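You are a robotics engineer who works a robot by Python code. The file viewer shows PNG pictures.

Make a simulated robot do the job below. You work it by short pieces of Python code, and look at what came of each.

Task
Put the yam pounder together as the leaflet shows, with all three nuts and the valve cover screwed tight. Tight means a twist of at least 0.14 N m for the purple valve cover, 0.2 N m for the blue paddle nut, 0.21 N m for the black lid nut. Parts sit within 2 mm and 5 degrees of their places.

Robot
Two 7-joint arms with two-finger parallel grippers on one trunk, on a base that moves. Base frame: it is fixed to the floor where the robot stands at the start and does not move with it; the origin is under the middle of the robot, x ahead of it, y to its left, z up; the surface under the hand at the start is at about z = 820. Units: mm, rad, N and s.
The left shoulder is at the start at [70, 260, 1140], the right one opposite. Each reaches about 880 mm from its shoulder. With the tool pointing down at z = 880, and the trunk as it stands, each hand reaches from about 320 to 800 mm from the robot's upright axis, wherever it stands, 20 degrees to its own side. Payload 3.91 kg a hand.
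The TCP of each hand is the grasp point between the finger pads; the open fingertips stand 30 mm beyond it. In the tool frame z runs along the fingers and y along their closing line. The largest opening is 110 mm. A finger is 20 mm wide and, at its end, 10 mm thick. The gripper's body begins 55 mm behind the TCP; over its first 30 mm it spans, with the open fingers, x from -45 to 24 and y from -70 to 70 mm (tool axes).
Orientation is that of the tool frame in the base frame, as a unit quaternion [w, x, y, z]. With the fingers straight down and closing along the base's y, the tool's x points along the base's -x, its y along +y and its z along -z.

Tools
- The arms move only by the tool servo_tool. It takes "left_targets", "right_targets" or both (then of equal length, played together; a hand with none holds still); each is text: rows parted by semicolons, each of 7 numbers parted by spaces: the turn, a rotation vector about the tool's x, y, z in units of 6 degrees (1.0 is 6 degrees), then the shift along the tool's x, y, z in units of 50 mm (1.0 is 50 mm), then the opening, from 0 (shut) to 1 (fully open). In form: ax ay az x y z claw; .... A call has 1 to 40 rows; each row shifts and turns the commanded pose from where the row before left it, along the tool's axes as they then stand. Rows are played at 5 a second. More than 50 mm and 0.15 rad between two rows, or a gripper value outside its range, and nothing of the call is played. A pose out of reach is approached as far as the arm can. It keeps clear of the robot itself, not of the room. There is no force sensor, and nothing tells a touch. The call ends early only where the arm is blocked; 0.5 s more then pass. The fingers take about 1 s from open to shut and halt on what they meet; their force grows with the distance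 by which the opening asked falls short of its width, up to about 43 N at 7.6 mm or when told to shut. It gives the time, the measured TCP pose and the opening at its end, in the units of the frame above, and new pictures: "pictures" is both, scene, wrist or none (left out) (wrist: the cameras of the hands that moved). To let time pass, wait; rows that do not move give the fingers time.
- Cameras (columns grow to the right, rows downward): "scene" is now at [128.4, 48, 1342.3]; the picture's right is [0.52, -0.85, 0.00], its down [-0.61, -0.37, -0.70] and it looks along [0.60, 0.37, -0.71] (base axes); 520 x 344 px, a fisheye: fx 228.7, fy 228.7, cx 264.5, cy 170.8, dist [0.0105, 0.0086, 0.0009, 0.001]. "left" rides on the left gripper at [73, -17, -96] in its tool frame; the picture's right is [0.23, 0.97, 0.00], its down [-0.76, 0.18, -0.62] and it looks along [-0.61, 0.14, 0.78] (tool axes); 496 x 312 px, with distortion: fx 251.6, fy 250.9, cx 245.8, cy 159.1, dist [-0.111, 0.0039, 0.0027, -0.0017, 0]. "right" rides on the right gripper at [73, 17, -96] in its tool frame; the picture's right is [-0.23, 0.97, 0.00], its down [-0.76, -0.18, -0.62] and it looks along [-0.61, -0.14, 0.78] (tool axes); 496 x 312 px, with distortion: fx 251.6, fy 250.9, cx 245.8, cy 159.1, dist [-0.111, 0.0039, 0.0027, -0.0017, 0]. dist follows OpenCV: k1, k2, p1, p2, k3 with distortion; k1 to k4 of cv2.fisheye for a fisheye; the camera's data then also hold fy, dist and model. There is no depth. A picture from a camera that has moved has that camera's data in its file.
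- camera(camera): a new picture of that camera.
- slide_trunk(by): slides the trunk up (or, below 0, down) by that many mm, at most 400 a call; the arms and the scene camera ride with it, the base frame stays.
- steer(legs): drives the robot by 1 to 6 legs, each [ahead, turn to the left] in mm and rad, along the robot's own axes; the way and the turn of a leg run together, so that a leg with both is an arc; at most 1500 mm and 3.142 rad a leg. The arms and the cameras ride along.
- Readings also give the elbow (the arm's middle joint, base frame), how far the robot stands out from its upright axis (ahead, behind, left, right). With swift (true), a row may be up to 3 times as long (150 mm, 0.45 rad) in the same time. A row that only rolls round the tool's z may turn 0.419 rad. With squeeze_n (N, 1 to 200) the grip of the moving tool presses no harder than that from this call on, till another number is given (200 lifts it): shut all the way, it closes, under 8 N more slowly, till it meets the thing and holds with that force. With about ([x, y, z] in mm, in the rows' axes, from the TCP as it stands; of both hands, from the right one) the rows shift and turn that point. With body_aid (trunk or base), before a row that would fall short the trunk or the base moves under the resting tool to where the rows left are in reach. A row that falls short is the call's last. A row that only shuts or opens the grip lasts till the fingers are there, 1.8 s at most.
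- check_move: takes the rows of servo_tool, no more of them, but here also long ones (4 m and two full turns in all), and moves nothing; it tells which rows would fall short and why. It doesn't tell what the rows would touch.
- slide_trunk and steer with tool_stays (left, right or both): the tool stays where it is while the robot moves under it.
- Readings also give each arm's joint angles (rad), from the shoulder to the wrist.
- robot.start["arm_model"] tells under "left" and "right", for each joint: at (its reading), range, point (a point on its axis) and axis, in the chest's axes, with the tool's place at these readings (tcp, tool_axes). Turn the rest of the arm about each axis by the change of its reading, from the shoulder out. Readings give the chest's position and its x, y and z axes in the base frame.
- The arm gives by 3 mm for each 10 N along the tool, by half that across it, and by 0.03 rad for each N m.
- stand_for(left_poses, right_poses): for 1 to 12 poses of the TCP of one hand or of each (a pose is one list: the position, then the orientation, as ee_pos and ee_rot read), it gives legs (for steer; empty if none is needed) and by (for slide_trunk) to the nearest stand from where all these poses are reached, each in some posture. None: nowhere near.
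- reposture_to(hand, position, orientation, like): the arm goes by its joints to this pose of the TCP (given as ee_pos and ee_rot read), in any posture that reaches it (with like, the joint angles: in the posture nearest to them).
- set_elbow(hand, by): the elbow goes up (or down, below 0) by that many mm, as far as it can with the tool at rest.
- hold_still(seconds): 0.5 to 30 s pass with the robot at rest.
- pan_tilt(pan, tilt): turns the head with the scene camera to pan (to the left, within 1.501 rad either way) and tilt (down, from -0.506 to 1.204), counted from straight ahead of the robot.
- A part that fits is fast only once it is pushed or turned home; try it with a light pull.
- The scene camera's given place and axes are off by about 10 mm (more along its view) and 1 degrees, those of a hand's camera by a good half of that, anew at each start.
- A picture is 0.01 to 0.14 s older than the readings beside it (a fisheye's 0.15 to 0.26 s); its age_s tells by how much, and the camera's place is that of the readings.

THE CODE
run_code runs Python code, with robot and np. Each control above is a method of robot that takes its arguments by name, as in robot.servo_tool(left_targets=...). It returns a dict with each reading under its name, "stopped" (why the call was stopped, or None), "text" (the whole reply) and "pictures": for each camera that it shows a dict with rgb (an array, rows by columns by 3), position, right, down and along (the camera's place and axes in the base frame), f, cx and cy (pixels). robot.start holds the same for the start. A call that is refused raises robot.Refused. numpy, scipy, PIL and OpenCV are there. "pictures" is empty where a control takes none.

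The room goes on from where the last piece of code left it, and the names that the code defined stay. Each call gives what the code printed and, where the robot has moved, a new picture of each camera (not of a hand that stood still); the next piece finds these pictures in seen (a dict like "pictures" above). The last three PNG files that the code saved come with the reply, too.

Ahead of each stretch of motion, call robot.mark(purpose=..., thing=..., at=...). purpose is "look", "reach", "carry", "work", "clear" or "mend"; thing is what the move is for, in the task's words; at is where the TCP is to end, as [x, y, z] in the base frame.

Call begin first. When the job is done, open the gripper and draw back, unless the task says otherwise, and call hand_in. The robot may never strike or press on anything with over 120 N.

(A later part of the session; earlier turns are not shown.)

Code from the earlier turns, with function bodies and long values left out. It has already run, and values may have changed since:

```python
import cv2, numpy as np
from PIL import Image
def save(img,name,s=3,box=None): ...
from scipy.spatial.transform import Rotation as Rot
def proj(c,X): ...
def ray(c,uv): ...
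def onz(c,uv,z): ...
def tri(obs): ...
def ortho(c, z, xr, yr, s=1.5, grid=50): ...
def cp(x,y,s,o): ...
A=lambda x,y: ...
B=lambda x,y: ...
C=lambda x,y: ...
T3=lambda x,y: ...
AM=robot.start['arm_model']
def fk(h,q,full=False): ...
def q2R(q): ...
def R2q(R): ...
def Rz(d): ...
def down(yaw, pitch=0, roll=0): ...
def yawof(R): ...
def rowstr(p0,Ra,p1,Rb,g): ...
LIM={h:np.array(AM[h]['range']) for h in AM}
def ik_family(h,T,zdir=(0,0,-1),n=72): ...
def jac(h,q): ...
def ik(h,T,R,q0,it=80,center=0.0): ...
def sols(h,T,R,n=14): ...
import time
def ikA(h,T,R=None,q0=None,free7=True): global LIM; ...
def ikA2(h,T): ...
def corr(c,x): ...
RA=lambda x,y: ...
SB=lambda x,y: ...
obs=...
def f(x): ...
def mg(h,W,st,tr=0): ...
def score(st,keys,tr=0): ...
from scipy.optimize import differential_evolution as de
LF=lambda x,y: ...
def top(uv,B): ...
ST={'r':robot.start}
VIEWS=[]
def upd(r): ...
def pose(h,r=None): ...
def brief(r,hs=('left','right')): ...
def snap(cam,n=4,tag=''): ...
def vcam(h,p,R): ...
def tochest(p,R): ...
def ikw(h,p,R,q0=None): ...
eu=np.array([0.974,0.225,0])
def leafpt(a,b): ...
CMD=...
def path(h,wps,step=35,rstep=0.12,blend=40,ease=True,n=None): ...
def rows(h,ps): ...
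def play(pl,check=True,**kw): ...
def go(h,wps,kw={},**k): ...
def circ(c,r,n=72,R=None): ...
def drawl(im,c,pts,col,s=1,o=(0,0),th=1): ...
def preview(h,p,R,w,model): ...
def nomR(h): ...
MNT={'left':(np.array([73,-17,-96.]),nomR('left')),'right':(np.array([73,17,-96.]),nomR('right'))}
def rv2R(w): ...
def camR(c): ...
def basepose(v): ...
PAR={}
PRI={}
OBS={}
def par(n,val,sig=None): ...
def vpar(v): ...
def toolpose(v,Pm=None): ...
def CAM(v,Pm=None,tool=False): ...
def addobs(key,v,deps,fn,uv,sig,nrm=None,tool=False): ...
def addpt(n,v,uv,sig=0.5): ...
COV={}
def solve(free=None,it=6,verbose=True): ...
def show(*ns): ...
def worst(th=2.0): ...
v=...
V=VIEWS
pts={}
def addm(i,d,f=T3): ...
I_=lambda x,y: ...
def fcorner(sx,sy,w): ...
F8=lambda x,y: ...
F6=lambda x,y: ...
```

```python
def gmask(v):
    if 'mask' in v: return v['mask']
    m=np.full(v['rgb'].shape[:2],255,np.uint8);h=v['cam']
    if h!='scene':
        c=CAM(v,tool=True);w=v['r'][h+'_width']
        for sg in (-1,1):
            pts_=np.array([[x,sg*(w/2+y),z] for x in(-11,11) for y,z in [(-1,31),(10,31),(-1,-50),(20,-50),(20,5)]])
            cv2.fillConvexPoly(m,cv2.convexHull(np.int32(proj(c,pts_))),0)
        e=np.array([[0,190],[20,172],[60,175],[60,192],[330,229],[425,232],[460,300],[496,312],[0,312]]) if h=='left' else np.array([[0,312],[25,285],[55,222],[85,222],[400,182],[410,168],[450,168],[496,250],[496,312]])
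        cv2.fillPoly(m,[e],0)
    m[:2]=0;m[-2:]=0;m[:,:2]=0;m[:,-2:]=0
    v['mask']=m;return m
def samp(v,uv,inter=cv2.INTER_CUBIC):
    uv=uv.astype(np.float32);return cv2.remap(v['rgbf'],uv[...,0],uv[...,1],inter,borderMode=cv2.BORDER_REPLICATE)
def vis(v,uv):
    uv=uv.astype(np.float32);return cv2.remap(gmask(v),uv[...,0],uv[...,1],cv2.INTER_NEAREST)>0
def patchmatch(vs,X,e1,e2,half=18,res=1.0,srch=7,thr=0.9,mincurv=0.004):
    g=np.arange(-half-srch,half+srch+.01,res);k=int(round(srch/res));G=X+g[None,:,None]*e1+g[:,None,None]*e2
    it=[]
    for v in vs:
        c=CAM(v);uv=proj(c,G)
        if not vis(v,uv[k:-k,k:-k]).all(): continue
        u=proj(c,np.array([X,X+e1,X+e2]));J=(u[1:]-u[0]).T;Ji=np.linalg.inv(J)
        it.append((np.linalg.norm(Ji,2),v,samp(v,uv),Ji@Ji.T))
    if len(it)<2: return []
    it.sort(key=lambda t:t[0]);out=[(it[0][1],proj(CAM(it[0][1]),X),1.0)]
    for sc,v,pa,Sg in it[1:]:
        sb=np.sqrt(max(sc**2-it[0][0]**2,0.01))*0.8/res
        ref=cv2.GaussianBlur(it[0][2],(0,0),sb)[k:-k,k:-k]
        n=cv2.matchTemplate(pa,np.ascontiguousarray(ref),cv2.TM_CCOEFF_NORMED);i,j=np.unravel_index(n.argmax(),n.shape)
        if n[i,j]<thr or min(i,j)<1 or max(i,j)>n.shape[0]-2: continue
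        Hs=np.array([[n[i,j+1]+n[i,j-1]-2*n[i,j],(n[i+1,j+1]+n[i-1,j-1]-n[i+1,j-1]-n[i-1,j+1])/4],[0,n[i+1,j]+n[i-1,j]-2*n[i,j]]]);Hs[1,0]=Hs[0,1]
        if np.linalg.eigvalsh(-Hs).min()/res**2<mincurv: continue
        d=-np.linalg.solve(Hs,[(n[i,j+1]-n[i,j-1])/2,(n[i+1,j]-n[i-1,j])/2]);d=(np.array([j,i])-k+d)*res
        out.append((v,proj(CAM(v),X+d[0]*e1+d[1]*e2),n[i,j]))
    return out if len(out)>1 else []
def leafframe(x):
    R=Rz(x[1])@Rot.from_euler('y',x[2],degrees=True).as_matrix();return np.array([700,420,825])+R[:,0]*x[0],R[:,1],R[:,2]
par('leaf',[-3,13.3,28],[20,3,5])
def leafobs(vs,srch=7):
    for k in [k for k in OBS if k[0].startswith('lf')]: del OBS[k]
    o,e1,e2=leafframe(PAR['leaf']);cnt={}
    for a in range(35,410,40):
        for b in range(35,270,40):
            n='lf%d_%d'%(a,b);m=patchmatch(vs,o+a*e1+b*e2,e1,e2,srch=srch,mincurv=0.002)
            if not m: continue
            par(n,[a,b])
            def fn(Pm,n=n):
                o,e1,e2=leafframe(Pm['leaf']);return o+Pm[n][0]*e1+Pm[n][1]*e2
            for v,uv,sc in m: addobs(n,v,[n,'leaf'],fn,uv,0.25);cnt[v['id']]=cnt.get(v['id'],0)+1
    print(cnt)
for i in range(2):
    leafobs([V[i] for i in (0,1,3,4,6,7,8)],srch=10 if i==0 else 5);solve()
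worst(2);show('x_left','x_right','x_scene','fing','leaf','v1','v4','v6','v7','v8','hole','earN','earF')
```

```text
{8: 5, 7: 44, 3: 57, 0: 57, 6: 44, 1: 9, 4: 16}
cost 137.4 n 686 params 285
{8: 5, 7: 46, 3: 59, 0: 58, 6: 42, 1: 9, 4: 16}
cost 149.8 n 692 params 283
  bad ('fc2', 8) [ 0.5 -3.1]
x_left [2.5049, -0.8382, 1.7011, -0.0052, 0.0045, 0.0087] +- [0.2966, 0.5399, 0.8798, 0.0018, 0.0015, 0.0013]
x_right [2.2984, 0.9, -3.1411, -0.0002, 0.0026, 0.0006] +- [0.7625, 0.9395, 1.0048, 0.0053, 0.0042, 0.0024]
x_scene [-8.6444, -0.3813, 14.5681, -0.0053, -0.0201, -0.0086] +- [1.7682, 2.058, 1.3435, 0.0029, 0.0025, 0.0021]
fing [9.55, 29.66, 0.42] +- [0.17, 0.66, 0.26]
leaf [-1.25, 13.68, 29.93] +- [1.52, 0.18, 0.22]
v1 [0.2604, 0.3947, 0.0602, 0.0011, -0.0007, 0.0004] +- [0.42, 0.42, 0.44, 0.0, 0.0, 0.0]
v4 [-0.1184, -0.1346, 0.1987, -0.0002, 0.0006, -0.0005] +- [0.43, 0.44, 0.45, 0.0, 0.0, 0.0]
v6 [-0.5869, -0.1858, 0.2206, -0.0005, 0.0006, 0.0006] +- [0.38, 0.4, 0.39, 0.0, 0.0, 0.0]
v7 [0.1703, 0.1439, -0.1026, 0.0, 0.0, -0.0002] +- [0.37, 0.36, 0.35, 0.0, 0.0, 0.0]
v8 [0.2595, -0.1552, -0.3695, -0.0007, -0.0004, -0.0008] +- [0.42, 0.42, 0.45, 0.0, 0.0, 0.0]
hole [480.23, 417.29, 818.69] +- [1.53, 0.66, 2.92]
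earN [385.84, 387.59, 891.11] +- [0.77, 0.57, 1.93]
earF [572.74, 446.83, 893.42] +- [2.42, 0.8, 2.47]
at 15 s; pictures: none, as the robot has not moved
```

```python
def findedges(v,X,dX,srch=3.0,thr=4.0,pol=None,chan=None,tool=False,usemask=True):
    c=CAM(v,tool=tool);uv=proj(c,X);t=proj(c,X+dX*0.1)-uv;t/=np.linalg.norm(t,axis=1,keepdims=True)+1e-12;n=np.stack([t[:,1],-t[:,0]],1)
    s=np.arange(-srch-1,srch+1.01,0.25)
    G=uv[:,None,:]+s[None,:,None]*n[:,None,:]
    pr=sum(samp(v,G+k*t[:,None,:]) for k in(-.8,0,.8))/3
    if chan is not None: pr=pr@np.array(chan,float)[:,None]
    d=(pr[:,4:]-pr[:,:-4]);s2=s[2:-2];g=np.linalg.norm(d,axis=2)/(np.sqrt(3) if chan is None else 1)
    if pol is not None: g=g*(np.sign(d.sum(2))==pol)
    ok=vis(v,G).all(1) if usemask else ((uv>2).all(1)&(uv<np.array(v['rgb'].shape[1::-1])-3).all(1));e=np.zeros(len(X))
    for i in range(len(X)):
        pk=[j for j in range(2,len(s2)-2) if g[i,j]>=g[i,j-1] and g[i,j]>g[i,j+1] and g[i,j]>thr]
        if not pk: ok[i]=False;continue
        j=max(pk,key=lambda j:g[i,j]*np.exp(-.5*(s2[j]/srch)**2*2))
        den=g[i,j-2]+g[i,j+2]-2*g[i,j];e[i]=s2[j]+(np.clip(0.5*(g[i,j-2]-g[i,j+2])/den*0.5,-.3,.3) if den<0 else 0)
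    return ok,uv+e[:,None]*n,n
EDG={}
def addcurve(key,v,deps,fn,ts,sig=0.35,neff=12,tool=False,sel=None,**k):
    ts=np.array(ts,float);X=fn(PAR,ts);dX=(fn(PAR,ts+1e-3)-X);dX/=np.linalg.norm(dX,axis=1,keepdims=True)
    ok,uv,n=findedges(v,X,dX,tool=tool,**k)
    if sel is not None: ok&=sel(X,uv)
    OBS.pop((key,v['id']),None);EDG.pop((key,v['id']),None)
    if ok.sum()<3: return 0
    t2=ts[ok];addobs(key,v,deps,lambda Pm:fn(Pm,t2),uv[ok],sig*max(1,np.sqrt(ok.sum()/neff)),n[ok],tool=tool);EDG[(key,v['id'])]=(uv[ok],fn,ts,tool);return int(ok.sum())
def ring(c,r,t,R=None):
    P_=np.stack([r*np.cos(t),r*np.sin(t),0*t],1);return np.asarray(c)+(P_ if R is None else P_@R.T)
def TS(n,a=0,b=360): return np.radians(np.linspace(a,b,n,endpoint=(b-a)%360!=0))
def overlay(v,box=None,s=3,keys=None,extra=[],gam=1.0,dots=True):
    box=box or (0,0,v['rgb'].shape[1],v['rgb'].shape[0]);box=[int(b) for b in box]
    src=cv2.copyMakeBorder(v['rgbf'],200,200,200,200,cv2.BORDER_CONSTANT)[box[1]+200:box[3]+200,box[0]+200:box[2]+200]
    im=np.uint8(np.clip(255*(np.clip(cv2.resize(src,None,fx=s,fy=s,interpolation=cv2.INTER_CUBIC),0,255)/255)**gam,0,255))
    for (k,i),(uv,fn,ts,tool) in EDG.items():
        if i!=v['id'] or (keys is not None and not any(k.startswith(q) for q in keys)): continue
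        drawl(im,CAM(v,tool=tool),fn(PAR,np.linspace(ts.min(),ts.max(),90)),(0,255,0),s,box[:2])
        if dots:
            for u in (uv-box[:2]+.5)*s-.5: cv2.circle(im,tuple(np.int32(u*16)),24,(255,0,0),-1,cv2.LINE_AA,4)
    for e in extra: drawl(im,CAM(v),e,(255,255,0),s,box[:2])
    return im
def around(v,X,hw,hh=None):
    u=np.round(proj(CAM(v),np.array(X,float))).astype(int);hh=hh or hw;return (u[0]-hw,u[1]-hh,u[0]+hw,u[1]+hh)
def put(im,n='a.png'): Image.fromarray(im).save(n)
# pot: pose = hole centre (top of floor) xyz, rotation vector (tilt x, tilt y), yaw deg ; dims = Rin,Rout,H,earR,earz,ear outer r,ear hole r,hole r
def potR(x): return rv2R(np.array([x[3],x[4],0]))@Rz(x[5])
par('pot0',[479.5,417,823,0,0,17.6],[9,9,9,1e-4,1e-4,9]);par('potd',[72,75,80,98,69,14,5.2,7.5],[9]*8)
def potcurves(pn):
    def mk(f): return lambda Pm,t:Pm[pn][:3]+f(Pm['potd'],t)@potR(Pm[pn]).T
    return {'rimin':mk(lambda d,t:ring([0,0,d[2]],d[0],t)),'rimout':mk(lambda d,t:ring([0,0,d[2]],d[1],t)),'hole':mk(lambda d,t:ring([0,0,0],d[7],t)),
     'earA':mk(lambda d,t:ring([-d[3],0,d[4]],d[5],t)),'earAh':mk(lambda d,t:ring([-d[3],0,d[4]],d[6],t)),'earB':mk(lambda d,t:ring([d[3],0,d[4]],d[5],t)),'earBh':mk(lambda d,t:ring([d[3],0,d[4]],d[6],t))}
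pc0=potcurves('pot0')
put(overlay(V[8],(200,0,496,200),5,extra=[f(PAR,TS(60)) for f in pc0.values()]))
put(np.hstack([overlay(V[1],(130,50,240,180),7,extra=[f(PAR,TS(60)) for f in pc0.values()]),overlay(V[4],(40,0,150,130),7,extra=[f(PAR,TS(60)) for f in pc0.values()])]),'b.png')
```

```text
at 15 s; pictures: a.png, b.png
```

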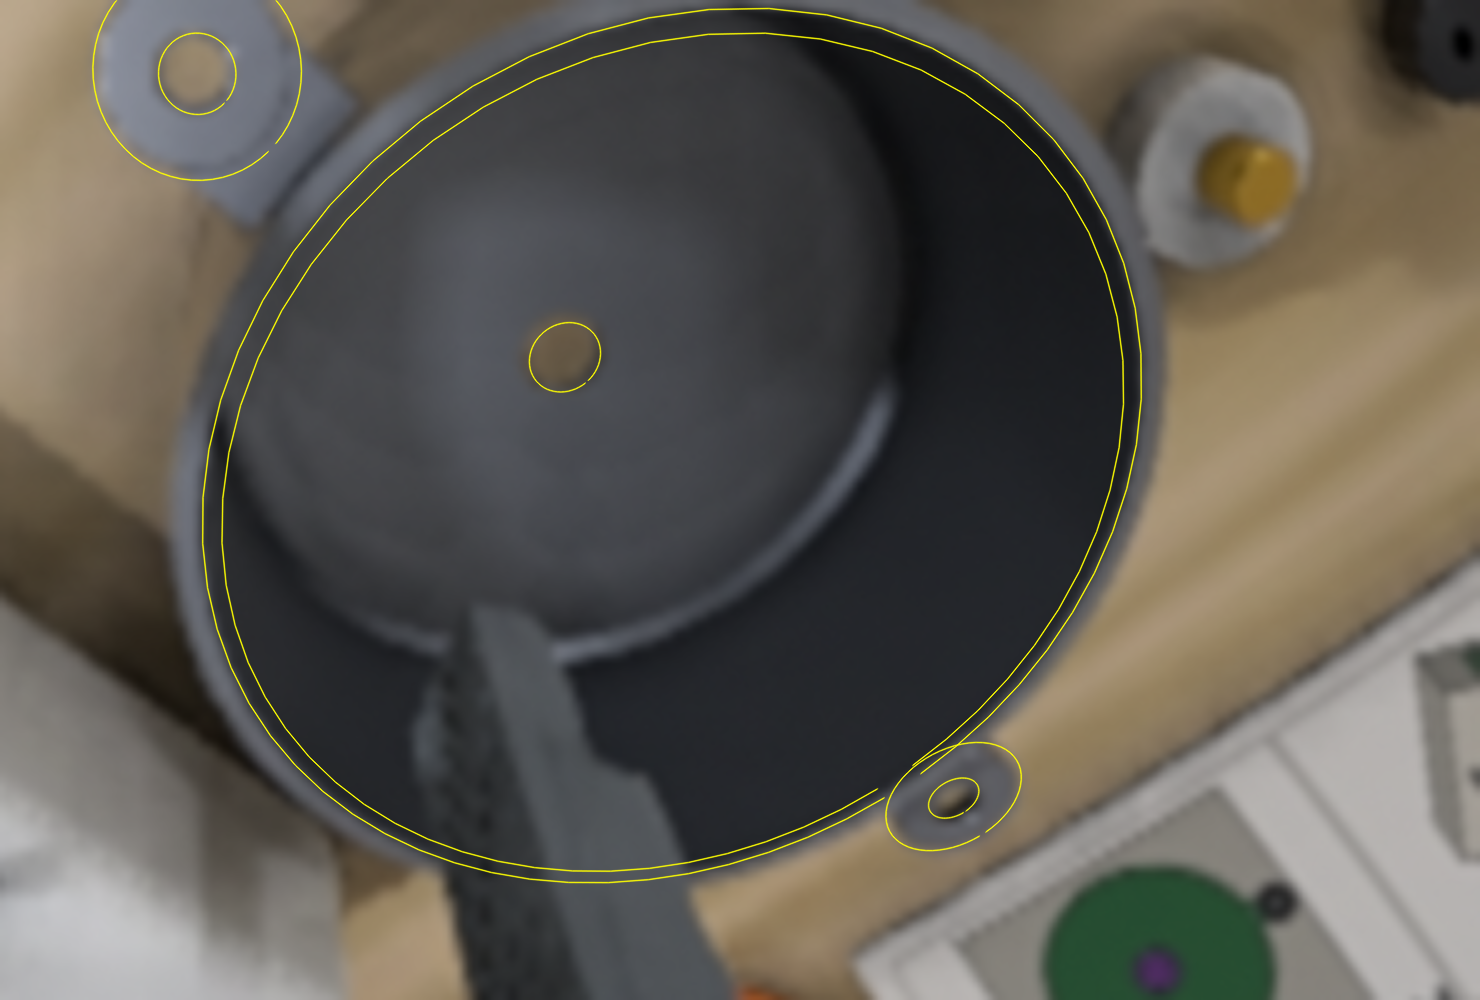

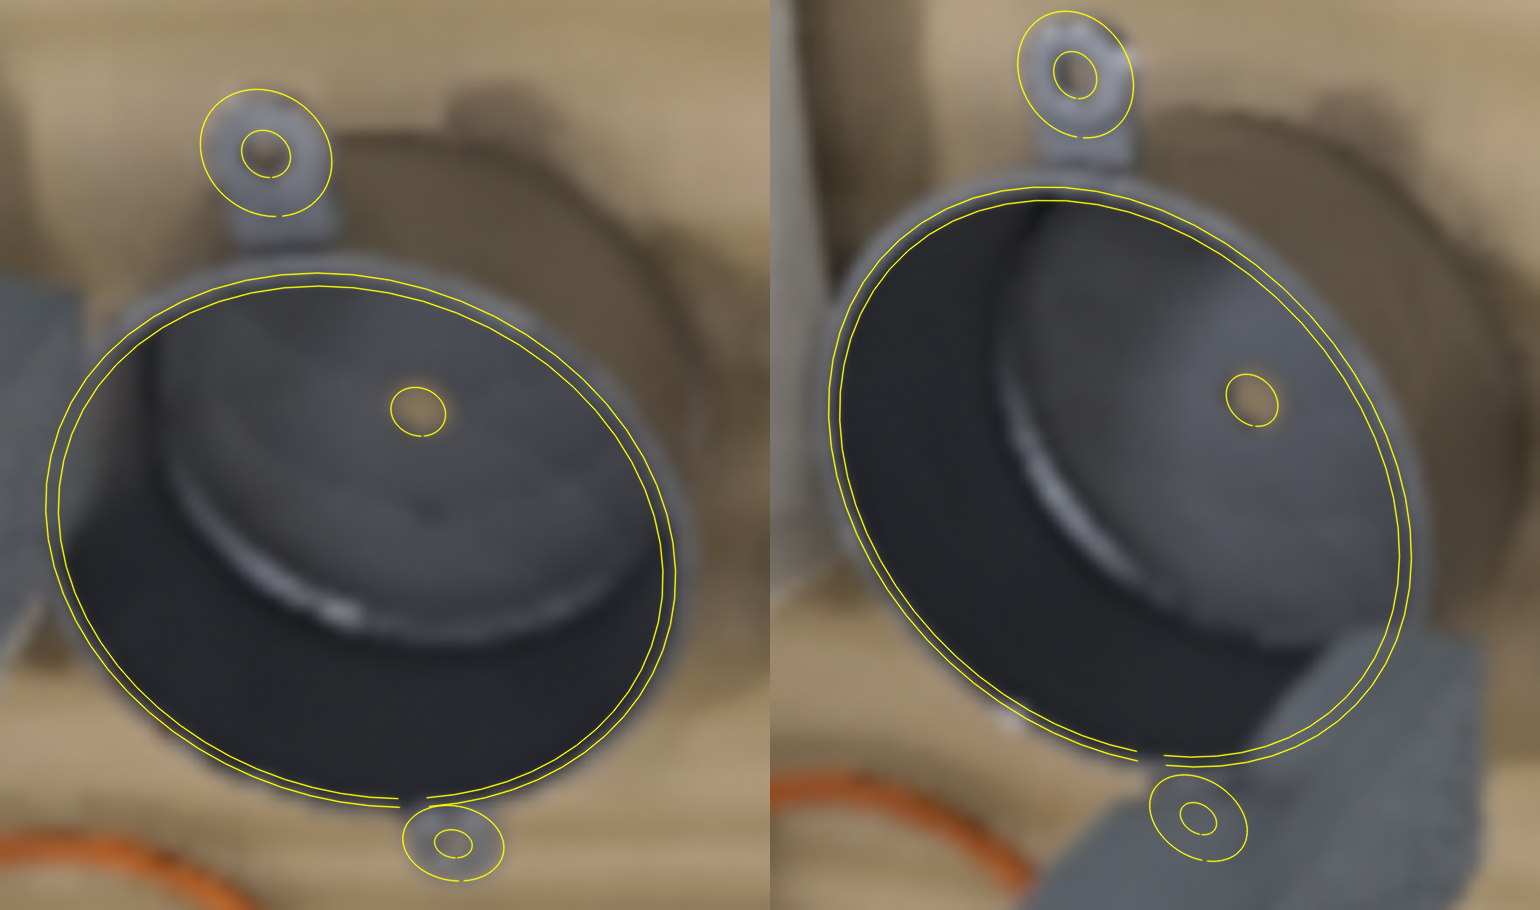

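```python
PAR['potd'][:]=[76,80,80,98,69,13,5.2,7.8]
def fitpot(v,pn,tool=False,srch=2.5,which=None):
    cv=potcurves(pn);d=[pn,'potd'];o={}
    spec={'rimin':(TS(72),dict(pol=-1,neff=20)),'hole':(TS(20),dict(chan=[1,0,-1],pol=1,thr=2.5)),'earA':(TS(16,70,290),dict(chan=[-1,0,1],pol=1,sig=.5)),'earAh':(TS(16),dict(chan=[1,0,-1],pol=1,sig=.5)),'earB':(TS(16,-110,110),dict(chan=[-1,0,1],pol=1,sig=.5)),'rimout':(TS(72),dict(chan=[-1,0,1],pol=1,sig=.6,thr=6))}
    for k,(ts,kw) in spec.items():
        if which is None or k in which: o[k]=addcurve(pn+k,v,d,cv[k],ts,srch=srch,tool=tool,**kw)
    return o
for it in range(2):
    for i in (1,4,8,3): print(i,fitpot(V[i],'pot0',srch=3 if it==0 else 2,which=None if i==8 else ['rimin','hole','earA','earB']))
    solve()
worst(2);show('x_left','x_scene','fing','pot0','potd','v8')
put(overlay(V[8],(200,0,496,200),5))
```

```text
1 {'rimin': 60, 'hole': 20, 'earA': 16, 'earB': 16}
4 {'rimin': 51, 'hole': 20, 'earA': 10, 'earB': 0}
8 {'rimin': 51, 'hole': 20, 'earA': 8, 'earAh': 16, 'earB': 16, 'rimout': 39}
3 {'rimin': 72, 'hole': 20, 'earA': 16, 'earB': 16}
cost 267.3 n 1159 params 297
1 {'rimin': 60, 'hole': 20, 'earA': 16, 'earB': 16}
4 {'rimin': 51, 'hole': 20, 'earA': 11, 'earB': 0}
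8 {'rimin': 53, 'hole': 20, 'earA': 8, 'earAh': 16, 'earB': 16, 'rimout': 38}
3 {'rimin': 72, 'hole': 20, 'earA': 16, 'earB': 16}
cost 260.6 n 1161 params 297
  bad ('fc2', 8) [ 0.5 -3. ]
x_left [2.788, -0.6496, 1.0493, -0.0043, 0.003, 0.0087] +- [0.265, 0.4978, 0.8462, 0.0014, 0.0013, 0.0012]
x_scene [-9.6035, -1.1121, 15.368, -0.0061, -0.0195, -0.0082] +- [1.4854, 1.5587, 1.2473, 0.0024, 0.0022, 0.002]
fing [9.59, 29.68, 0.58] +- [0.17, 0.65, 0.25]
pot0 [478.68, 417.15, 821.6, -0.0, -0.0, 17.44] +- [0.75, 0.38, 1.31, 0.0, 0.0, 0.09]
potd [74.61, 78.94, 82.67, 97.96, 72.07, 13.09, 4.55, 7.62] +- [0.19, 0.26, 0.36, 0.28, 0.38, 0.1, 0.1, 0.09]
v8 [0.535, 0.0378, -0.4202, -0.0007, -0.0004, -0.0016] +- [0.38, 0.39, 0.41, 0.0, 0.0, 0.0]
at 15 s; pictures: a.png
```

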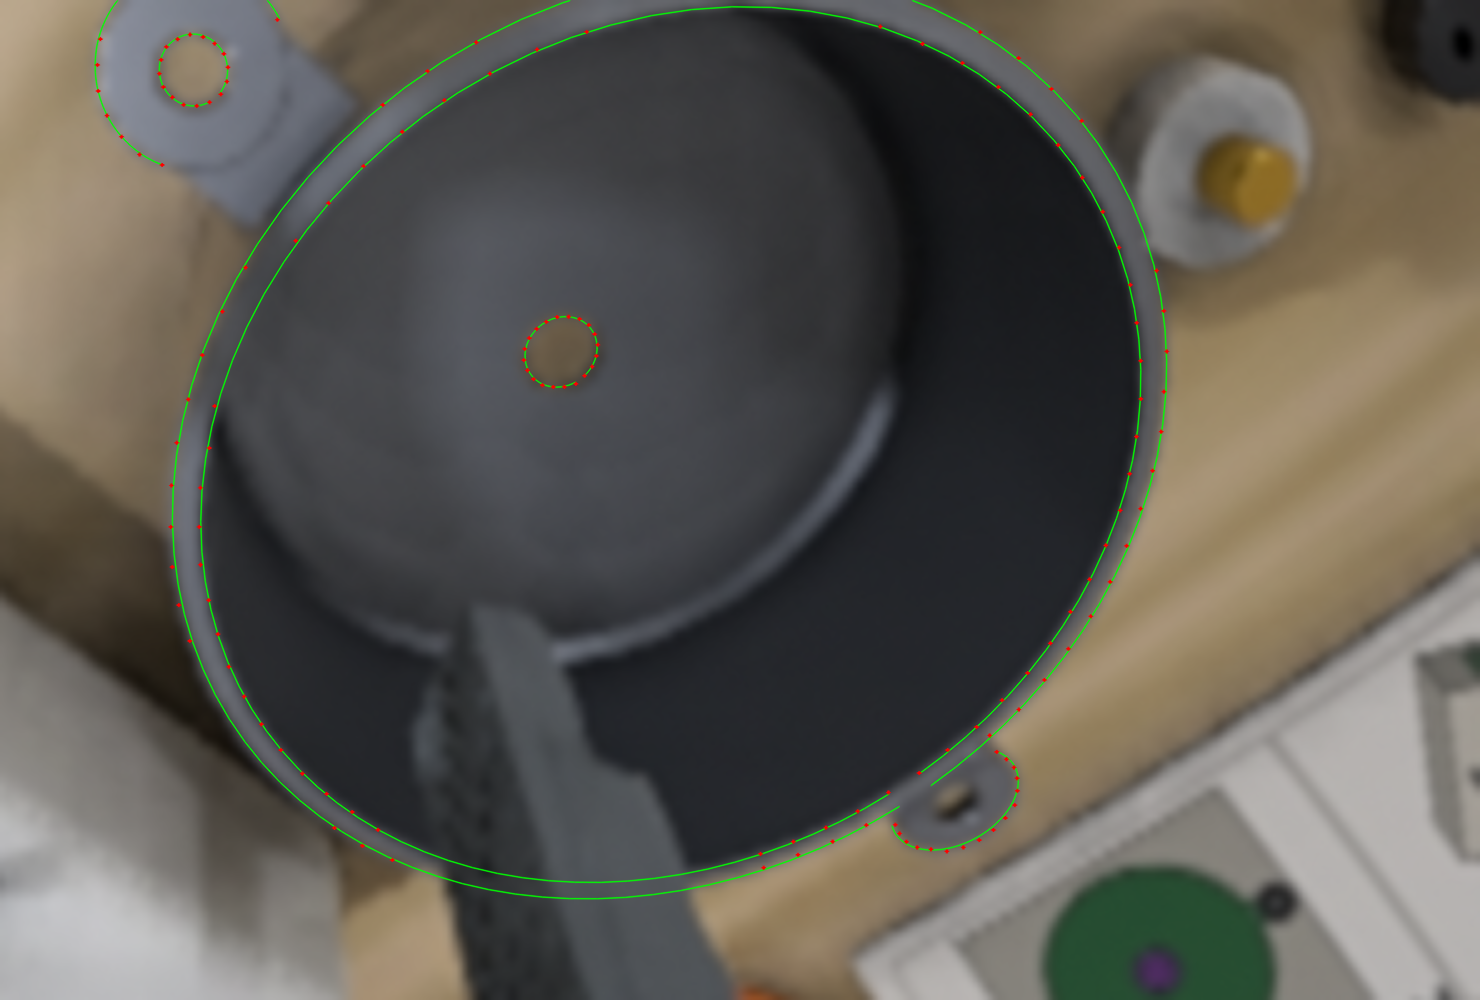

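```python
def grip(h,mm,n=1,**kw):
    p,R=CMD[h];return play({h:[(p,R,mm/110)]*n},check=False,**kw)
az=PAR['pot0'][5]+210
g=np.r_[PAR['pot0'][:2]+76.6*np.array([np.cos(np.radians(az)),np.sin(np.radians(az))]),890]
print(g,az+90-360)
robot.mark(purpose='reach',thing='pot',at=g.tolist())
r=go('left',[(g+[0,0,50],down(az+90),36),(g,None,30)],step=25,blend=10)
r=grip('left',0)
v=snap('left',6,'potgrip')
put(overlay(v,None,3,extra=[f(PAR,TS(60)) for f in pc0.values()]))
```

```text
[426.86874119 360.72563788 890.        ] -42.56082670187635
NOTE ["left joints allow a turn about the tool's z of: [5.411, -0.524]"]
t 17.1 left cmd [426.9 360.7 890. ] yaw -42.6 err [-0.5  1.1  0. ] [0.0007 0.0019 0.0019] w 30.8 q [1.859, 0.408, -2.204, 2.375, -1.019, -0.161, 2.424]
NOTE ["left joints allow a turn about the tool's z of: [5.411, -0.524]"]
t 17.9 left cmd [426.9 360.7 890. ] yaw -42.6 err [-0.2  0.8  0. ] [ 0.0015  0.0037 -0.0019] w 3.5 q [1.859, 0.408, -2.204, 2.374, -1.019, -0.161, 2.419]
at 18 s; pictures: scene, left, a.png
```

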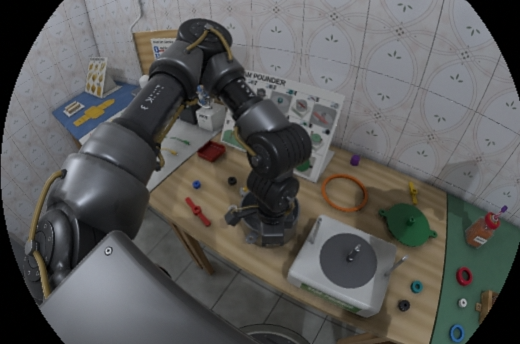

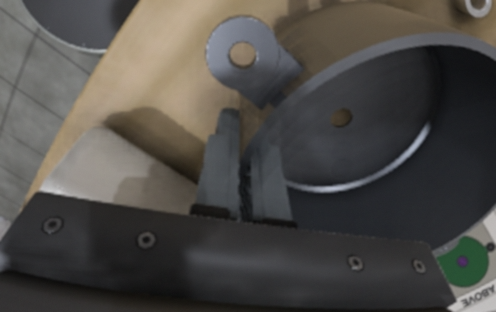

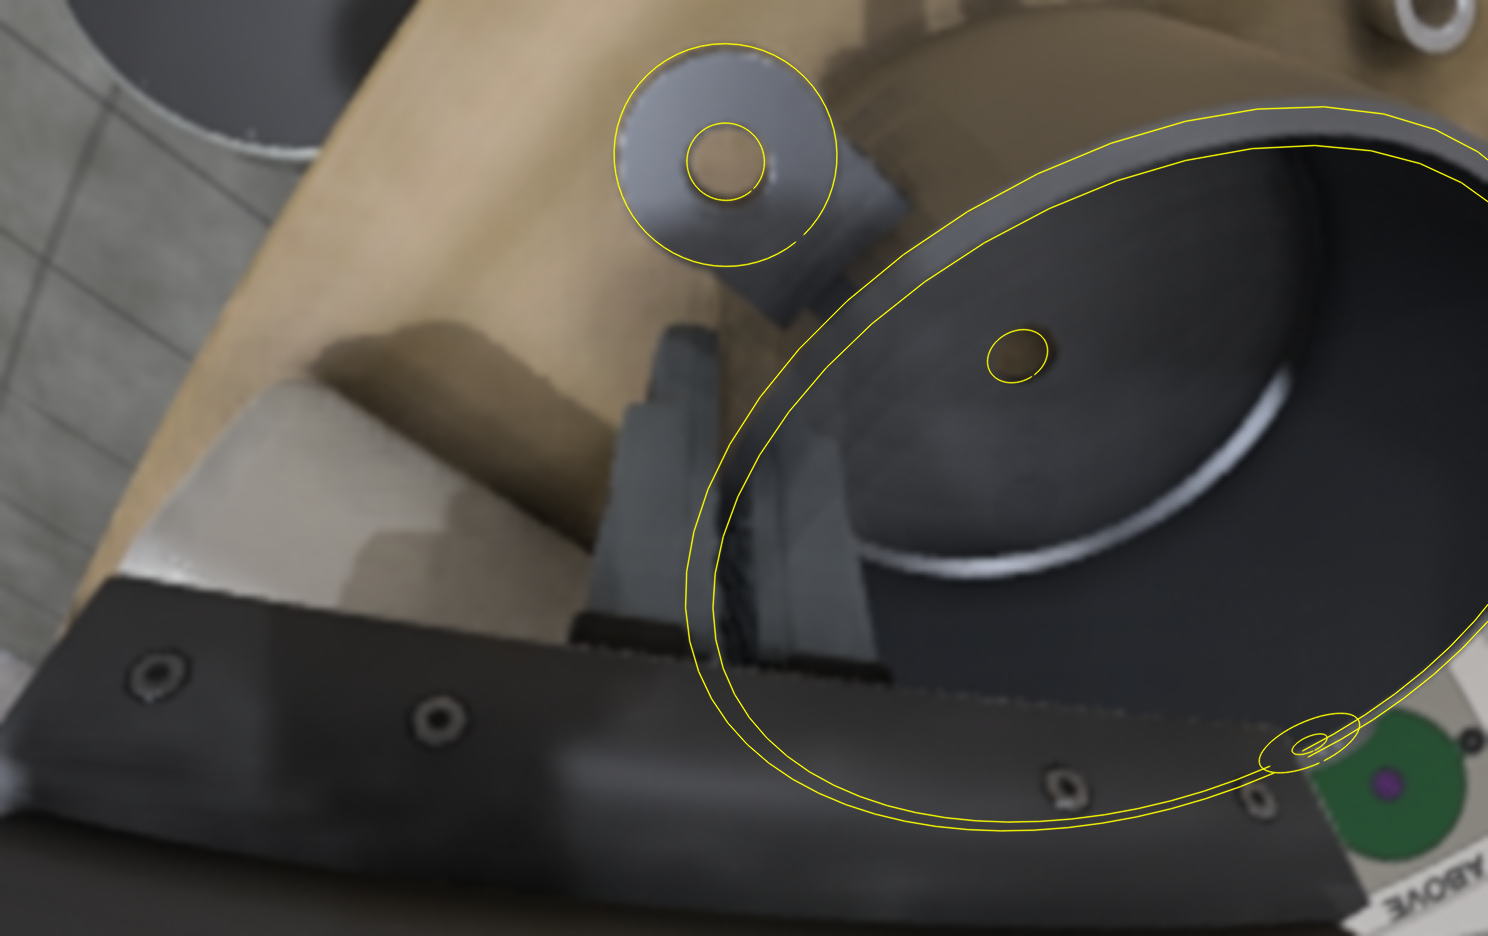

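```python
p1=np.array([590,-20,1080.]);R1=down(122,22)
q,e,m=ikw('right',p1,R1);print(q,e,m)
robot.mark(purpose='reach',thing='teal ring',at=p1.tolist())
try:
    r=upd(robot.reposture_to(hand='right',position=p1.tolist(),orientation=[float(x) for x in R2q(R1)],like=[float(x) for x in q]));brief(r)
    CMD['right']=(p1.copy(),R1.copy())
    v=snap('right',8,'base')
    save(v['rgb'],'a.png',3)
except robot.Refused as e: print('refused',e)
```

```text
[ 2.16  0.79 -1.95  2.12 -1.02  0.56  1.15] 0.0 0.39
refused it found no way there; nothing moved
at 18 s; pictures: scene
```

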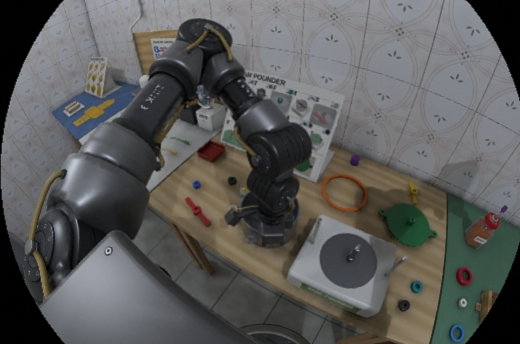

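```python
print(tri([(CAM(V[3]),T3(1511,628)),(CAM(V[5]),T3(733,422)),(CAM(V[0]),T3(1330,381))]))
print(tri([(CAM(V[5]),T3(188,260)),(CAM(V[0]),T3(1517,525))]))
def fkfast(h,q):
    m=AM[h];R=np.eye(3);t=np.zeros(3);pts=[]
    for i in range(7):
        a=np.array(m['axis'][i]);p=np.array(m['point'][i]);pts.append(R@p+t)
        Ri=rv2R(a*(q[i]-m['at'][i]));t=R@(p-Ri@p)+t;R=R@Ri
    Cc=np.array(ST['r']['chest axes']).T;c0=np.array(ST['r']['chest position'])
    return Cc@(R@np.array(m['tcp'])+t)+c0,Cc@R@np.array(m['tool_axes']).T,np.array(pts)@Cc.T+c0
qa=np.array(ST['r']['right_joint angles']);qb=q.copy()
def seg(q0,q1,n=9):
    o=[fkfast('right',q0+(q1-q0)*t) for t in np.linspace(0,1,n)];T=np.array([x[0] for x in o])
    d=T[-1]-T[0];s=np.clip((T-T[0])@d/(d@d+1e-9),0,1);dev=np.linalg.norm(T-T[0]-s[:,None]*d,axis=1).max()
    return T,dev,min(T[0,2],T[-1,2])-T[:,2].min(),np.array([x[2][3] for x in o]),np.array([x[2][5] for x in o])
def costv(qv):
    c=0
    for a,b in((qa,qv),(qv,qb)):
        T,dev,sink,el,wr=seg(a,b);u=T@eu
        c+=np.linalg.norm(np.diff(T,axis=0),axis=1).sum()+10*max(0,dev-150)+10*max(0,sink-30)+60*np.abs(b-a).max()+30*np.abs(b-a).sum()
        far=T[:,1]<-90
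        c+=10*np.maximum(0,np.where(far,1130,1075)-T[:,2]).max()+10*np.maximum(0,u-880).max()+10*np.maximum(0,1030-el[:,2]).max()+10*np.maximum(0,1150-wr[:,2]).max()+10*np.maximum(0,T[:,1]-60).max()
    return c
t=time.time()
rr=de(costv,[(a+.15,b-.15) for a,b in LIM['right']],seed=1,maxiter=45,popsize=10,polish=False);qv=rr.x;print(rr.fun,np.round(qv,2),time.time()-t)
for a,b in((qa,qv),(qv,qb)):
    T,dev,sink,el,wr=seg(a,b);print(round(dev),round(sink));print(np.round(np.c_[T,wr,el]))
```

```text
(array([ 899.52029918, -155.13693248,  999.0946538 ]), [array([-0.2, -0.1]), array([ 0. , -0.1]), array([ 0.2, -0. ])])
(array([ 815.04907609, -416.67654102,  984.89310922]), [array([0.7, 0. ]), array([0.3, 0. ])])
2733.228342808786 [ 0.92  1.54 -0.13  0.54 -1.32  1.79  0.19] 34.249244928359985
150 31
[[ 761. -158. 1214.  760. -158. 1404.  524.  -74. 1449.]
 [ 758. -393. 1184.  784. -320. 1357.  573. -145. 1398.]
 [ 667. -586. 1215.  757. -464. 1329.  598. -217. 1339.]
 [ 561. -682. 1311.  710. -566. 1332.  597. -286. 1280.]
 [ 510. -682. 1422.  674. -619. 1350.  573. -350. 1230.]
 [ 527. -631. 1488.  662. -639. 1354.  533. -407. 1196.]
 [ 577. -581. 1482.  657. -650. 1324.  481. -454. 1181.]
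 [ 610. -565. 1427.  628. -672. 1270.  425. -490. 1187.]
 [ 604. -585. 1367.  553. -704. 1228.  371. -513. 1213.]]
155 0
[[ 604. -585. 1367.  553. -704. 1228.  371. -513. 1213.]
 [ 673. -495. 1332.  625. -645. 1225.  403. -501. 1196.]
 [ 720. -389. 1301.  690. -564. 1232.  437. -484. 1189.]
 [ 740. -278. 1271.  736. -467. 1246.  470. -463. 1193.]
 [ 734. -175. 1240.  757. -362. 1263.  500. -439. 1208.]
 [ 707.  -92. 1204.  752. -262. 1276.  525. -413. 1233.]
 [ 669.  -36. 1164.  723. -176. 1280.  542. -387. 1265.]
 [ 629.  -11. 1121.  679. -114. 1272.  550. -361. 1304.]
 [ 592.  -19. 1081.  629.  -81. 1256.  548. -336. 1348.]]
at 18 s; pictures: none, as the robot has not moved
```

```python
from scipy.optimize import minimize
def costv(qv):
    c=0
    for a,b in((qa,qv),(qv,qb)):
        T,dev,sink,el,wr=seg(a,b);u=T@eu
        c+=np.linalg.norm(np.diff(T,axis=0),axis=1).sum()+10*max(0,dev-170)+10*max(0,sink-35)+40*np.abs(b-a).max()
        far=T[:,1]<-90
        c+=10*np.maximum(0,np.where(far,1085,1070)-T[:,2]).max()+10*np.maximum(0,u-860).max()+10*np.maximum(0,960-el[:,2]).max()+10*np.maximum(0,1100-wr[:,2]).max()+10*np.maximum(0,T[:,1]-60).max()
    return c
res_=[]
for s0 in ([1.0,0.3,0,1.3,0,-1.8,-0.7],[1.2,0.7,0,1.0,0,-1.7,-.7],[0.9,0.0,0.3,1.6,0.2,-1.8,-.7],[1.3,0.6,-0.8,1.3,-0.8,-1.2,0],[1.3,0.2,0.7,1.2,0.7,-1.2,-1]):
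    o=minimize(costv,s0,method='Nelder-Mead',bounds=[(a+.12,b-.12) for a,b in LIM['right']],options=dict(maxfev=700,adaptive=True,initial_simplex=np.array(s0)+np.r_[np.zeros((1,7)),np.eye(7)*.25]));res_.append((o.fun,o.x));print(round(o.fun),np.round(o.x,2))
qv=min(res_,key=lambda t:t[0])[1]
for a,b in((qa,qv),(qv,qb)):
    T,dev,sink,el,wr=seg(a,b);print(round(dev),round(sink));print(np.round(np.c_[T,wr,el]))
```

```text
3675 [ 0.92  1.24  0.2   1.69 -1.34 -1.82 -0.27]
3636 [ 0.85  1.28  0.15  1.67 -1.35 -1.89 -1.03]
3900 [ 0.51  1.19  0.26  1.27 -0.53 -1.7  -0.41]
3658 [ 0.85  1.33  0.12  1.64 -1.33 -1.86 -0.59]
4180 [ 1.15  1.48 -0.58  1.19  0.37 -1.18 -0.8 ]
183 68
[[ 761. -158. 1214.  760. -158. 1404.  524.  -74. 1449.]
 [ 812. -352. 1146.  770. -316. 1328.  574. -132. 1396.]
 [ 768. -580. 1146.  717. -459. 1283.  603. -192. 1334.]
 [ 670. -738. 1249.  632. -556. 1291.  610. -251. 1272.]
 [ 616. -764. 1400.  561. -592. 1343.  596. -309. 1218.]
 [ 649. -695. 1487.  534. -569. 1402.  566. -363. 1175.]
 [ 710. -623. 1455.  556. -514. 1428.  525. -411. 1149.]
 [ 716. -606. 1365.  599. -460. 1398.  479. -451. 1142.]
 [ 665. -617. 1322.  626. -432. 1322.  432. -483. 1153.]]
254 0
[[ 665. -617. 1322.  626. -432. 1322.  432. -483. 1153.]
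 [ 764. -529. 1300.  654. -375. 1310.  460. -466. 1154.]
 [ 834. -410. 1281.  672. -313. 1303.  488. -447. 1162.]
 [ 864. -277. 1259.  680. -251. 1299.  513. -427. 1179.]
 [ 852. -151. 1230.  679. -194. 1294.  534. -406. 1203.]
 [ 806.  -54. 1190.  670. -145. 1287.  548. -386. 1233.]
 [ 738.    0. 1145.  656. -108. 1278.  556. -367. 1268.]
 [ 663.    9. 1104.  642.  -87. 1267.  556. -350. 1307.]
 [ 592.  -19. 1081.  629.  -81. 1256.  548. -336. 1348.]]
at 18 s; pictures: none, as the robot has not moved
```

```python
for s0 in ([0.92,1.54,-0.13,0.54,-1.32,1.79,0.19],[1.3,0.9,-0.3,0.3,-1.0,1.5,0],[1.7,0.7,-1.8,0.5,-1.0,0.9,1.0],[1.5,0.7,0,0.2,0,0.3,0],[1.7,0.5,1.2,0.2,0.6,0.5,-1.5],[1.5,0.8,-1.2,0.2,-1.2,0.8,.5]):
    o=minimize(costv,s0,method='Nelder-Mead',bounds=[(a+.1,b-.1) for a,b in LIM['right']],options=dict(maxfev=900,adaptive=True,initial_simplex=np.array(s0)+np.r_[np.zeros((1,7)),np.eye(7)*.2]));res_.append((o.fun,o.x));print(round(o.fun),np.round(o.x,2))
qv=min(res_,key=lambda t:t[0])[1]
for a,b in((qa,qv),(qv,qb)):
    T,dev,sink,el,wr=seg(a,b);print(round(dev),round(sink));print(np.round(np.c_[T,wr,el]))
```

```text
1811 [ 0.85  1.16  0.11  0.64 -1.37  1.9   0.27]
1815 [ 0.84  1.18  0.09  0.61 -1.33  1.91 -0.89]
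1848 [ 0.87  1.26  0.02  0.64 -1.16  1.91  0.06]
1810 [ 0.84  1.16  0.11  0.62 -1.37  1.91 -0.49]
1813 [ 0.85  1.16  0.11  0.63 -1.37  1.9  -0.38]
1809 [ 0.83  1.16  0.11  0.62 -1.37  1.91 -0.1 ]
170 35
[[ 761. -158. 1214.  760. -158. 1404.  524.  -74. 1449.]
 [ 766. -367. 1179.  792. -291. 1352.  574. -126. 1396.]
 [ 700. -538. 1206.  786. -412. 1319.  604. -180. 1335.]
 [ 623. -627. 1286.  762. -500. 1312.  614. -235. 1273.]
 [ 586. -631. 1377.  746. -546. 1317.  605. -287. 1216.]
 [ 600. -583. 1426.  747. -558. 1309.  581. -338. 1170.]
 [ 637. -531. 1414.  754. -556. 1266.  546. -384. 1138.]
 [ 667. -505. 1358.  741. -562. 1193.  504. -425. 1121.]
 [ 674. -513. 1291.  688. -586. 1116.  460. -460. 1121.]]
170 0
[[ 674. -513. 1291.  688. -586. 1116.  460. -460. 1121.]
 [ 717. -399. 1306.  738. -518. 1160.  487. -443. 1131.]
 [ 735. -282. 1308.  772. -437. 1204.  511. -424. 1148.]
 [ 729. -175. 1294.  786. -349. 1244.  532. -406. 1171.]
 [ 706.  -87. 1265.  779. -263. 1274.  549. -388. 1199.]
 [ 676.  -26. 1223.  754. -186. 1289.  559. -372. 1232.]
 [ 644.    5. 1174.  717. -127. 1289.  563. -357. 1269.]
 [ 616.    6. 1124.  674.  -92. 1276.  559. -345. 1308.]
 [ 592.  -19. 1081.  629.  -81. 1256.  548. -336. 1348.]]
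at 18 s; pictures: none, as the robot has not moved
```

```python
qv=np.array([0.85,1.17,0.11,0.63,-1.33,1.87,-0.3])
Tv,Rv,_=fkfast('right',qv)
robot.mark(purpose='reach',thing='teal ring',at=p1.tolist())
try:
    r=upd(robot.reposture_to(hand='right',position=Tv.tolist(),orientation=[float(x) for x in R2q(Rv)],like=[float(x) for x in qv]));brief(r,['right'])
    r=upd(robot.reposture_to(hand='right',position=p1.tolist(),orientation=[float(x) for x in R2q(R1)],like=[float(x) for x in qb]));brief(r)
    CMD['right']=(p1.copy(),R1.copy())
    v=snap('right',8,'base')
    save(v['rgb'],'a.png',3)
except robot.Refused as e: print('refused',e)
```

```text
refused it found no way there; nothing moved
at 18 s; pictures: scene
```

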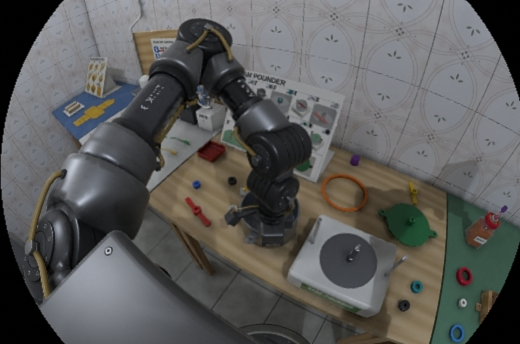

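```python
def costv3(x):
    Q=[qa,x[:7],x[7:],qb];c=0
    for a,b in zip(Q[:-1],Q[1:]):
        T,dev,sink,el,wr=seg(a,b,7);u=T@eu
        c+=np.linalg.norm(np.diff(T,axis=0),axis=1).sum()+10*max(0,dev-110)+10*max(0,sink-20)+25*np.sum((b-a)**2)
        far=T[:,1]<-90
        c+=10*np.maximum(0,np.where(far,1090,1070)-T[:,2]).max()+10*np.maximum(0,u-870).max()+10*np.maximum(0,960-el[:,2]).max()+10*np.maximum(0,1110-wr[:,2]).max()+10*np.maximum(0,T[:,1]-60).max()
    return c
bd=[(a+.1,b-.1) for a,b in LIM['right']];bd[4]=(-1.2,1.2);bd[5]=(-1.6,1.4);bd[3]=(0.3,2.3)
res3=[];t=time.time()
for s0 in ([1.6,0.4,1.0,0.6,0.9,-0.8,-1.4, 1.5,0.8,-1.0,0.6,-0.9,-0.8,0],[1.6,0.5,1.0,0.4,0,0.5,-1.4, 1.5,0.8,-1.0,0.4,-0.9,0.5,0],[1.3,0.2,0.8,1.2,0.7,-1.2,-1.4,1.3,0.8,-0.8,1.3,-0.7,-1.2,0]):
    o=minimize(costv3,s0,method='SLSQP',bounds=bd+bd,options=dict(maxiter=35,eps=2e-3));res3.append((o.fun,o.x));print(round(o.fun),np.round(o.x,2),time.time()-t)
x3=min(res3,key=lambda t:t[0])[1];Q=[qa,x3[:7],x3[7:],qb]
for a,b in zip(Q[:-1],Q[1:]):
    T,dev,sink,el,wr=seg(a,b,7);print(round(dev),round(sink));print(np.round(np.c_[T,wr,el]))
```

```text
2735 [ 1.41  0.34  0.31  0.93  0.83 -0.79 -1.46  2.15  0.67 -0.9   0.97 -1.05
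 -0.62 -0.22] 6.016604900360107
1957 [ 1.32  0.19  0.94  0.49 -0.16  1.39 -1.1   1.75  0.53 -0.84  0.32 -1.18
  1.33  0.07] 13.51682996749878
2759 [ 1.14  0.2   0.66  1.21  0.68 -1.07 -1.38  1.62  1.01 -0.8   1.52 -0.81
 -0.84 -0.11] 21.254937648773193
110 21
[[ 761. -158. 1214.  760. -158. 1404.  524.  -74. 1449.]
 [ 800. -283. 1194.  804. -210. 1369.  564.  -86. 1402.]
 [ 815. -386. 1208.  838. -250. 1339.  595.  -99. 1350.]
 [ 826. -447. 1245.  868. -273. 1310.  616. -113. 1294.]
 [ 845. -458. 1282.  895. -274. 1272.  628. -128. 1237.]
 [ 874. -426. 1293.  917. -258. 1215.  630. -144. 1179.]
 [ 903. -370. 1261.  925. -231. 1133.  623. -161. 1123.]]
111 0
[[ 903. -370. 1261.  925. -231. 1133.  623. -161. 1123.]
 [ 902. -311. 1371.  928. -218. 1207.  628. -174. 1156.]
 [ 892. -239. 1445.  923. -201. 1261.  629. -187. 1187.]
 [ 879. -167. 1479.  915. -189. 1294.  627. -199. 1215.]
 [ 871. -108. 1478.  906. -187. 1308.  624. -212. 1239.]
 [ 870.  -73. 1449.  895. -201. 1311.  618. -225. 1260.]
 [ 873.  -66. 1404.  883. -230. 1308.  612. -240. 1278.]]
110 0
[[ 873.  -66. 1404.  883. -230. 1308.  612. -240. 1278.]
 [ 833.   -9. 1402.  862. -194. 1367.  604. -254. 1294.]
 [ 792.   35. 1367.  828. -150. 1395.  595. -269. 1309.]
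 [ 750.   57. 1305.  788. -108. 1391.  585. -285. 1322.]
 [ 706.   55. 1230.  742.  -80. 1359.  573. -301. 1332.]
 [ 655.   28. 1152.  689.  -70. 1311.  561. -318. 1341.]
 [ 592.  -19. 1081.  629.  -81. 1256.  548. -336. 1348.]]
at 18 s; pictures: none, as the robot has not moved
```

```python
robot.mark(purpose='reach',thing='teal ring',at=p1.tolist())
try:
    for qq in (Q[1],Q[2]):
        Tv,Rv,_=fkfast('right',qq)
        r=upd(robot.reposture_to(hand='right',position=Tv.tolist(),orientation=[float(x) for x in R2q(Rv)],like=[float(x) for x in qq]));brief(r,['right'])
        assert not r['stopped']
    r=upd(robot.reposture_to(hand='right',position=p1.tolist(),orientation=[float(x) for x in R2q(R1)],like=[float(x) for x in qb]));brief(r)
    CMD['right']=(p1.copy(),R1.copy())
    v=snap('right',8,'base')
    save(v['rgb'],'a.png',3)
except robot.Refused as e: print('refused',e)
```

```text
refused it found no way there; nothing moved
at 18 s; pictures: scene
```

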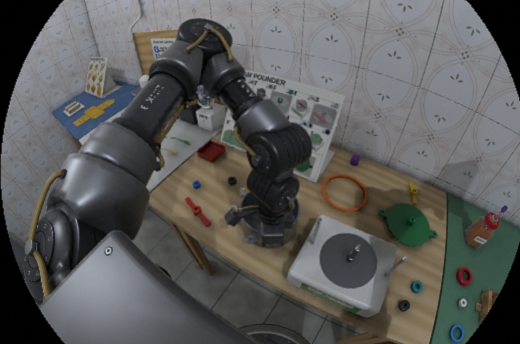

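```python
robot.mark(purpose='carry',thing='pot',at=[440,350,1000])
r=go('left',[(g+[0,0,40],None),([440,360,1000],down(-55))],step=30,blend=20)
v=snap('left',6,'potlift');s=snap('scene',6,'potlift')
put(overlay(v,None,3))
robot.mark(purpose='reach',thing='teal ring',at=p1.tolist())
try:
    r=upd(robot.reposture_to(hand='right',position=p1.tolist(),orientation=[float(x) for x in R2q(R1)],like=[float(x) for x in qb]));brief(r)
    CMD['right']=(p1.copy(),R1.copy())
    v=snap('right',8,'base')
    save(v['rgb'],'b.png',3)
except robot.Refused as e: print('refused',e)
```

```text
NOTE ["left joints allow a turn about the tool's z of: [5.236, -0.698]"]
t 19.6 left cmd [ 440.  360. 1000.] yaw -55.0 err [ 0.7  0.2 -1.6] [-0.0079  0.0109  0.004 ] w 3.5 q [2.128, 0.466, -2.077, 2.403, -1.049, 0.178, 2.231]
refused it found no way there; nothing moved
at 20 s; pictures: scene, left, a.png
```

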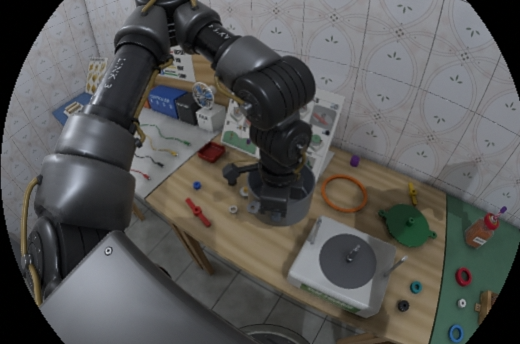

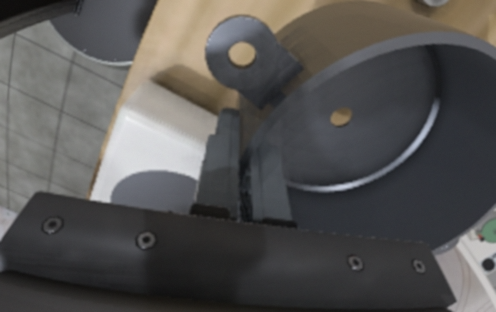

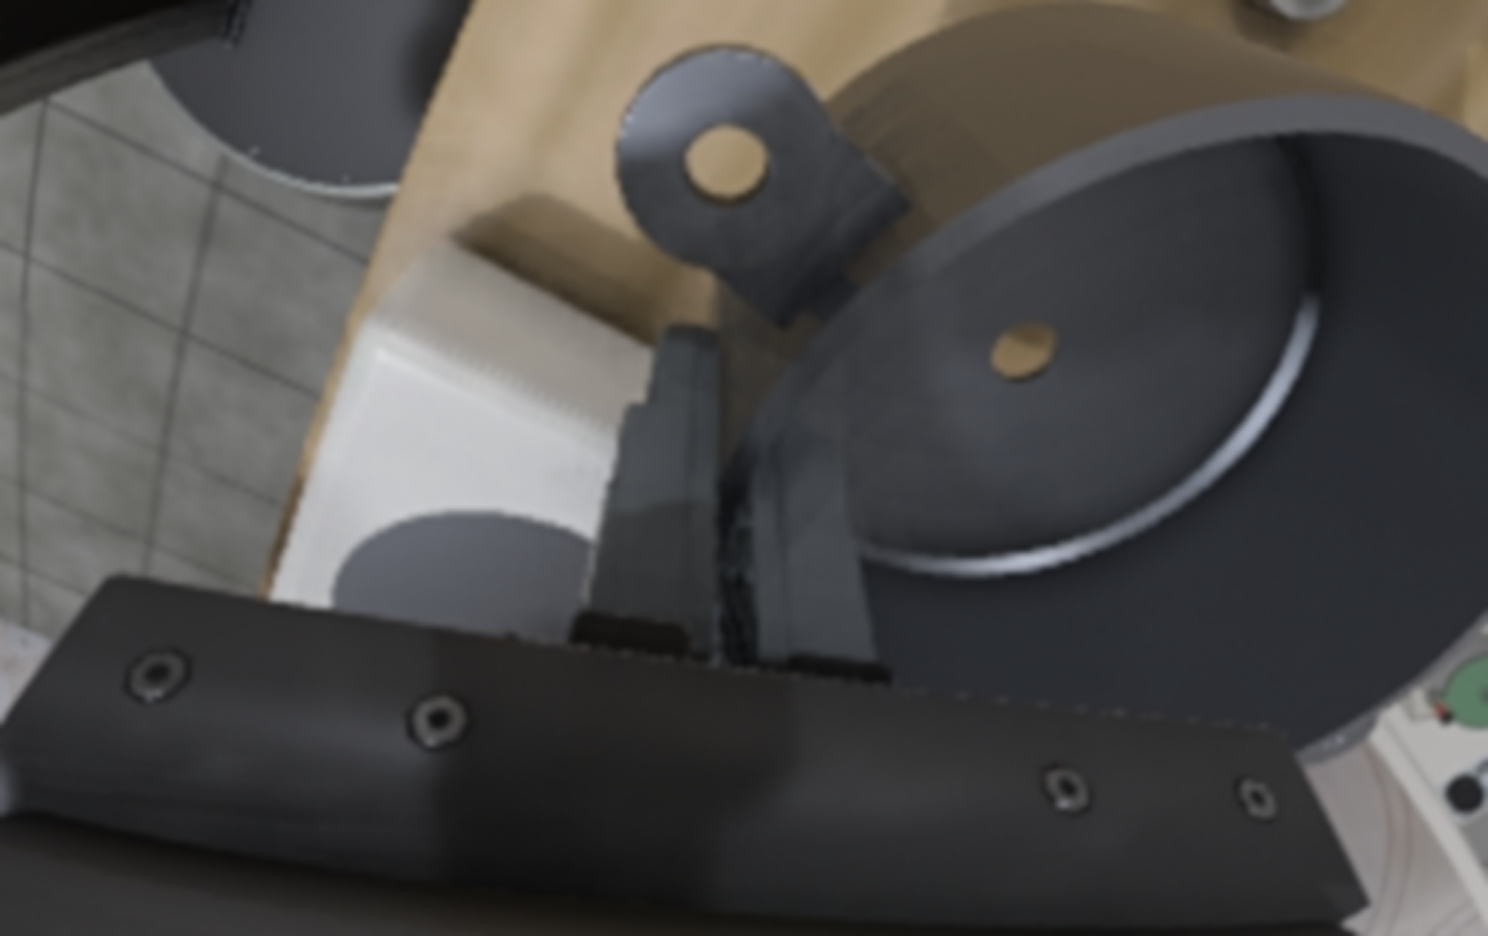

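```python
robot.mark(purpose='reach',thing='teal ring',at=p1.tolist())
try:
    for qq in (Q[1],Q[2]):
        Tv,Rv,_=fkfast('right',qq)
        r=upd(robot.reposture_to(hand='right',position=Tv.tolist(),orientation=[float(x) for x in R2q(Rv)],like=[float(x) for x in qq]));brief(r,['right'])
        assert not r['stopped']
    r=upd(robot.reposture_to(hand='right',position=p1.tolist(),orientation=[float(x) for x in R2q(R1)],like=[float(x) for x in qb]));brief(r)
    CMD['right']=(p1.copy(),R1.copy())
    v=snap('right',8,'base')
    save(v['rgb'],'a.png',3)
except robot.Refused as e:
    print('refused',e)
    CMD['right']=pose('right')
    for tg,Rt in [([700,-200,1150],down(14)),([640,-200,1150],down(-30)),([780,-260,1250],down(0,45)),([820,-330,1330],down(-10,75))]:
        print(tg,robot.check_move(right_targets=rows('right',path('right',[(tg,Rt)])))['text'])
```

```text
refused it found no way there; nothing moved
[700, -200, 1150] every row is in reach
[640, -200, 1150] every row is in reach
[780, -260, 1250] every row is in reach
[820, -330, 1330] every row is in reach
at 20 s; pictures: scene
```

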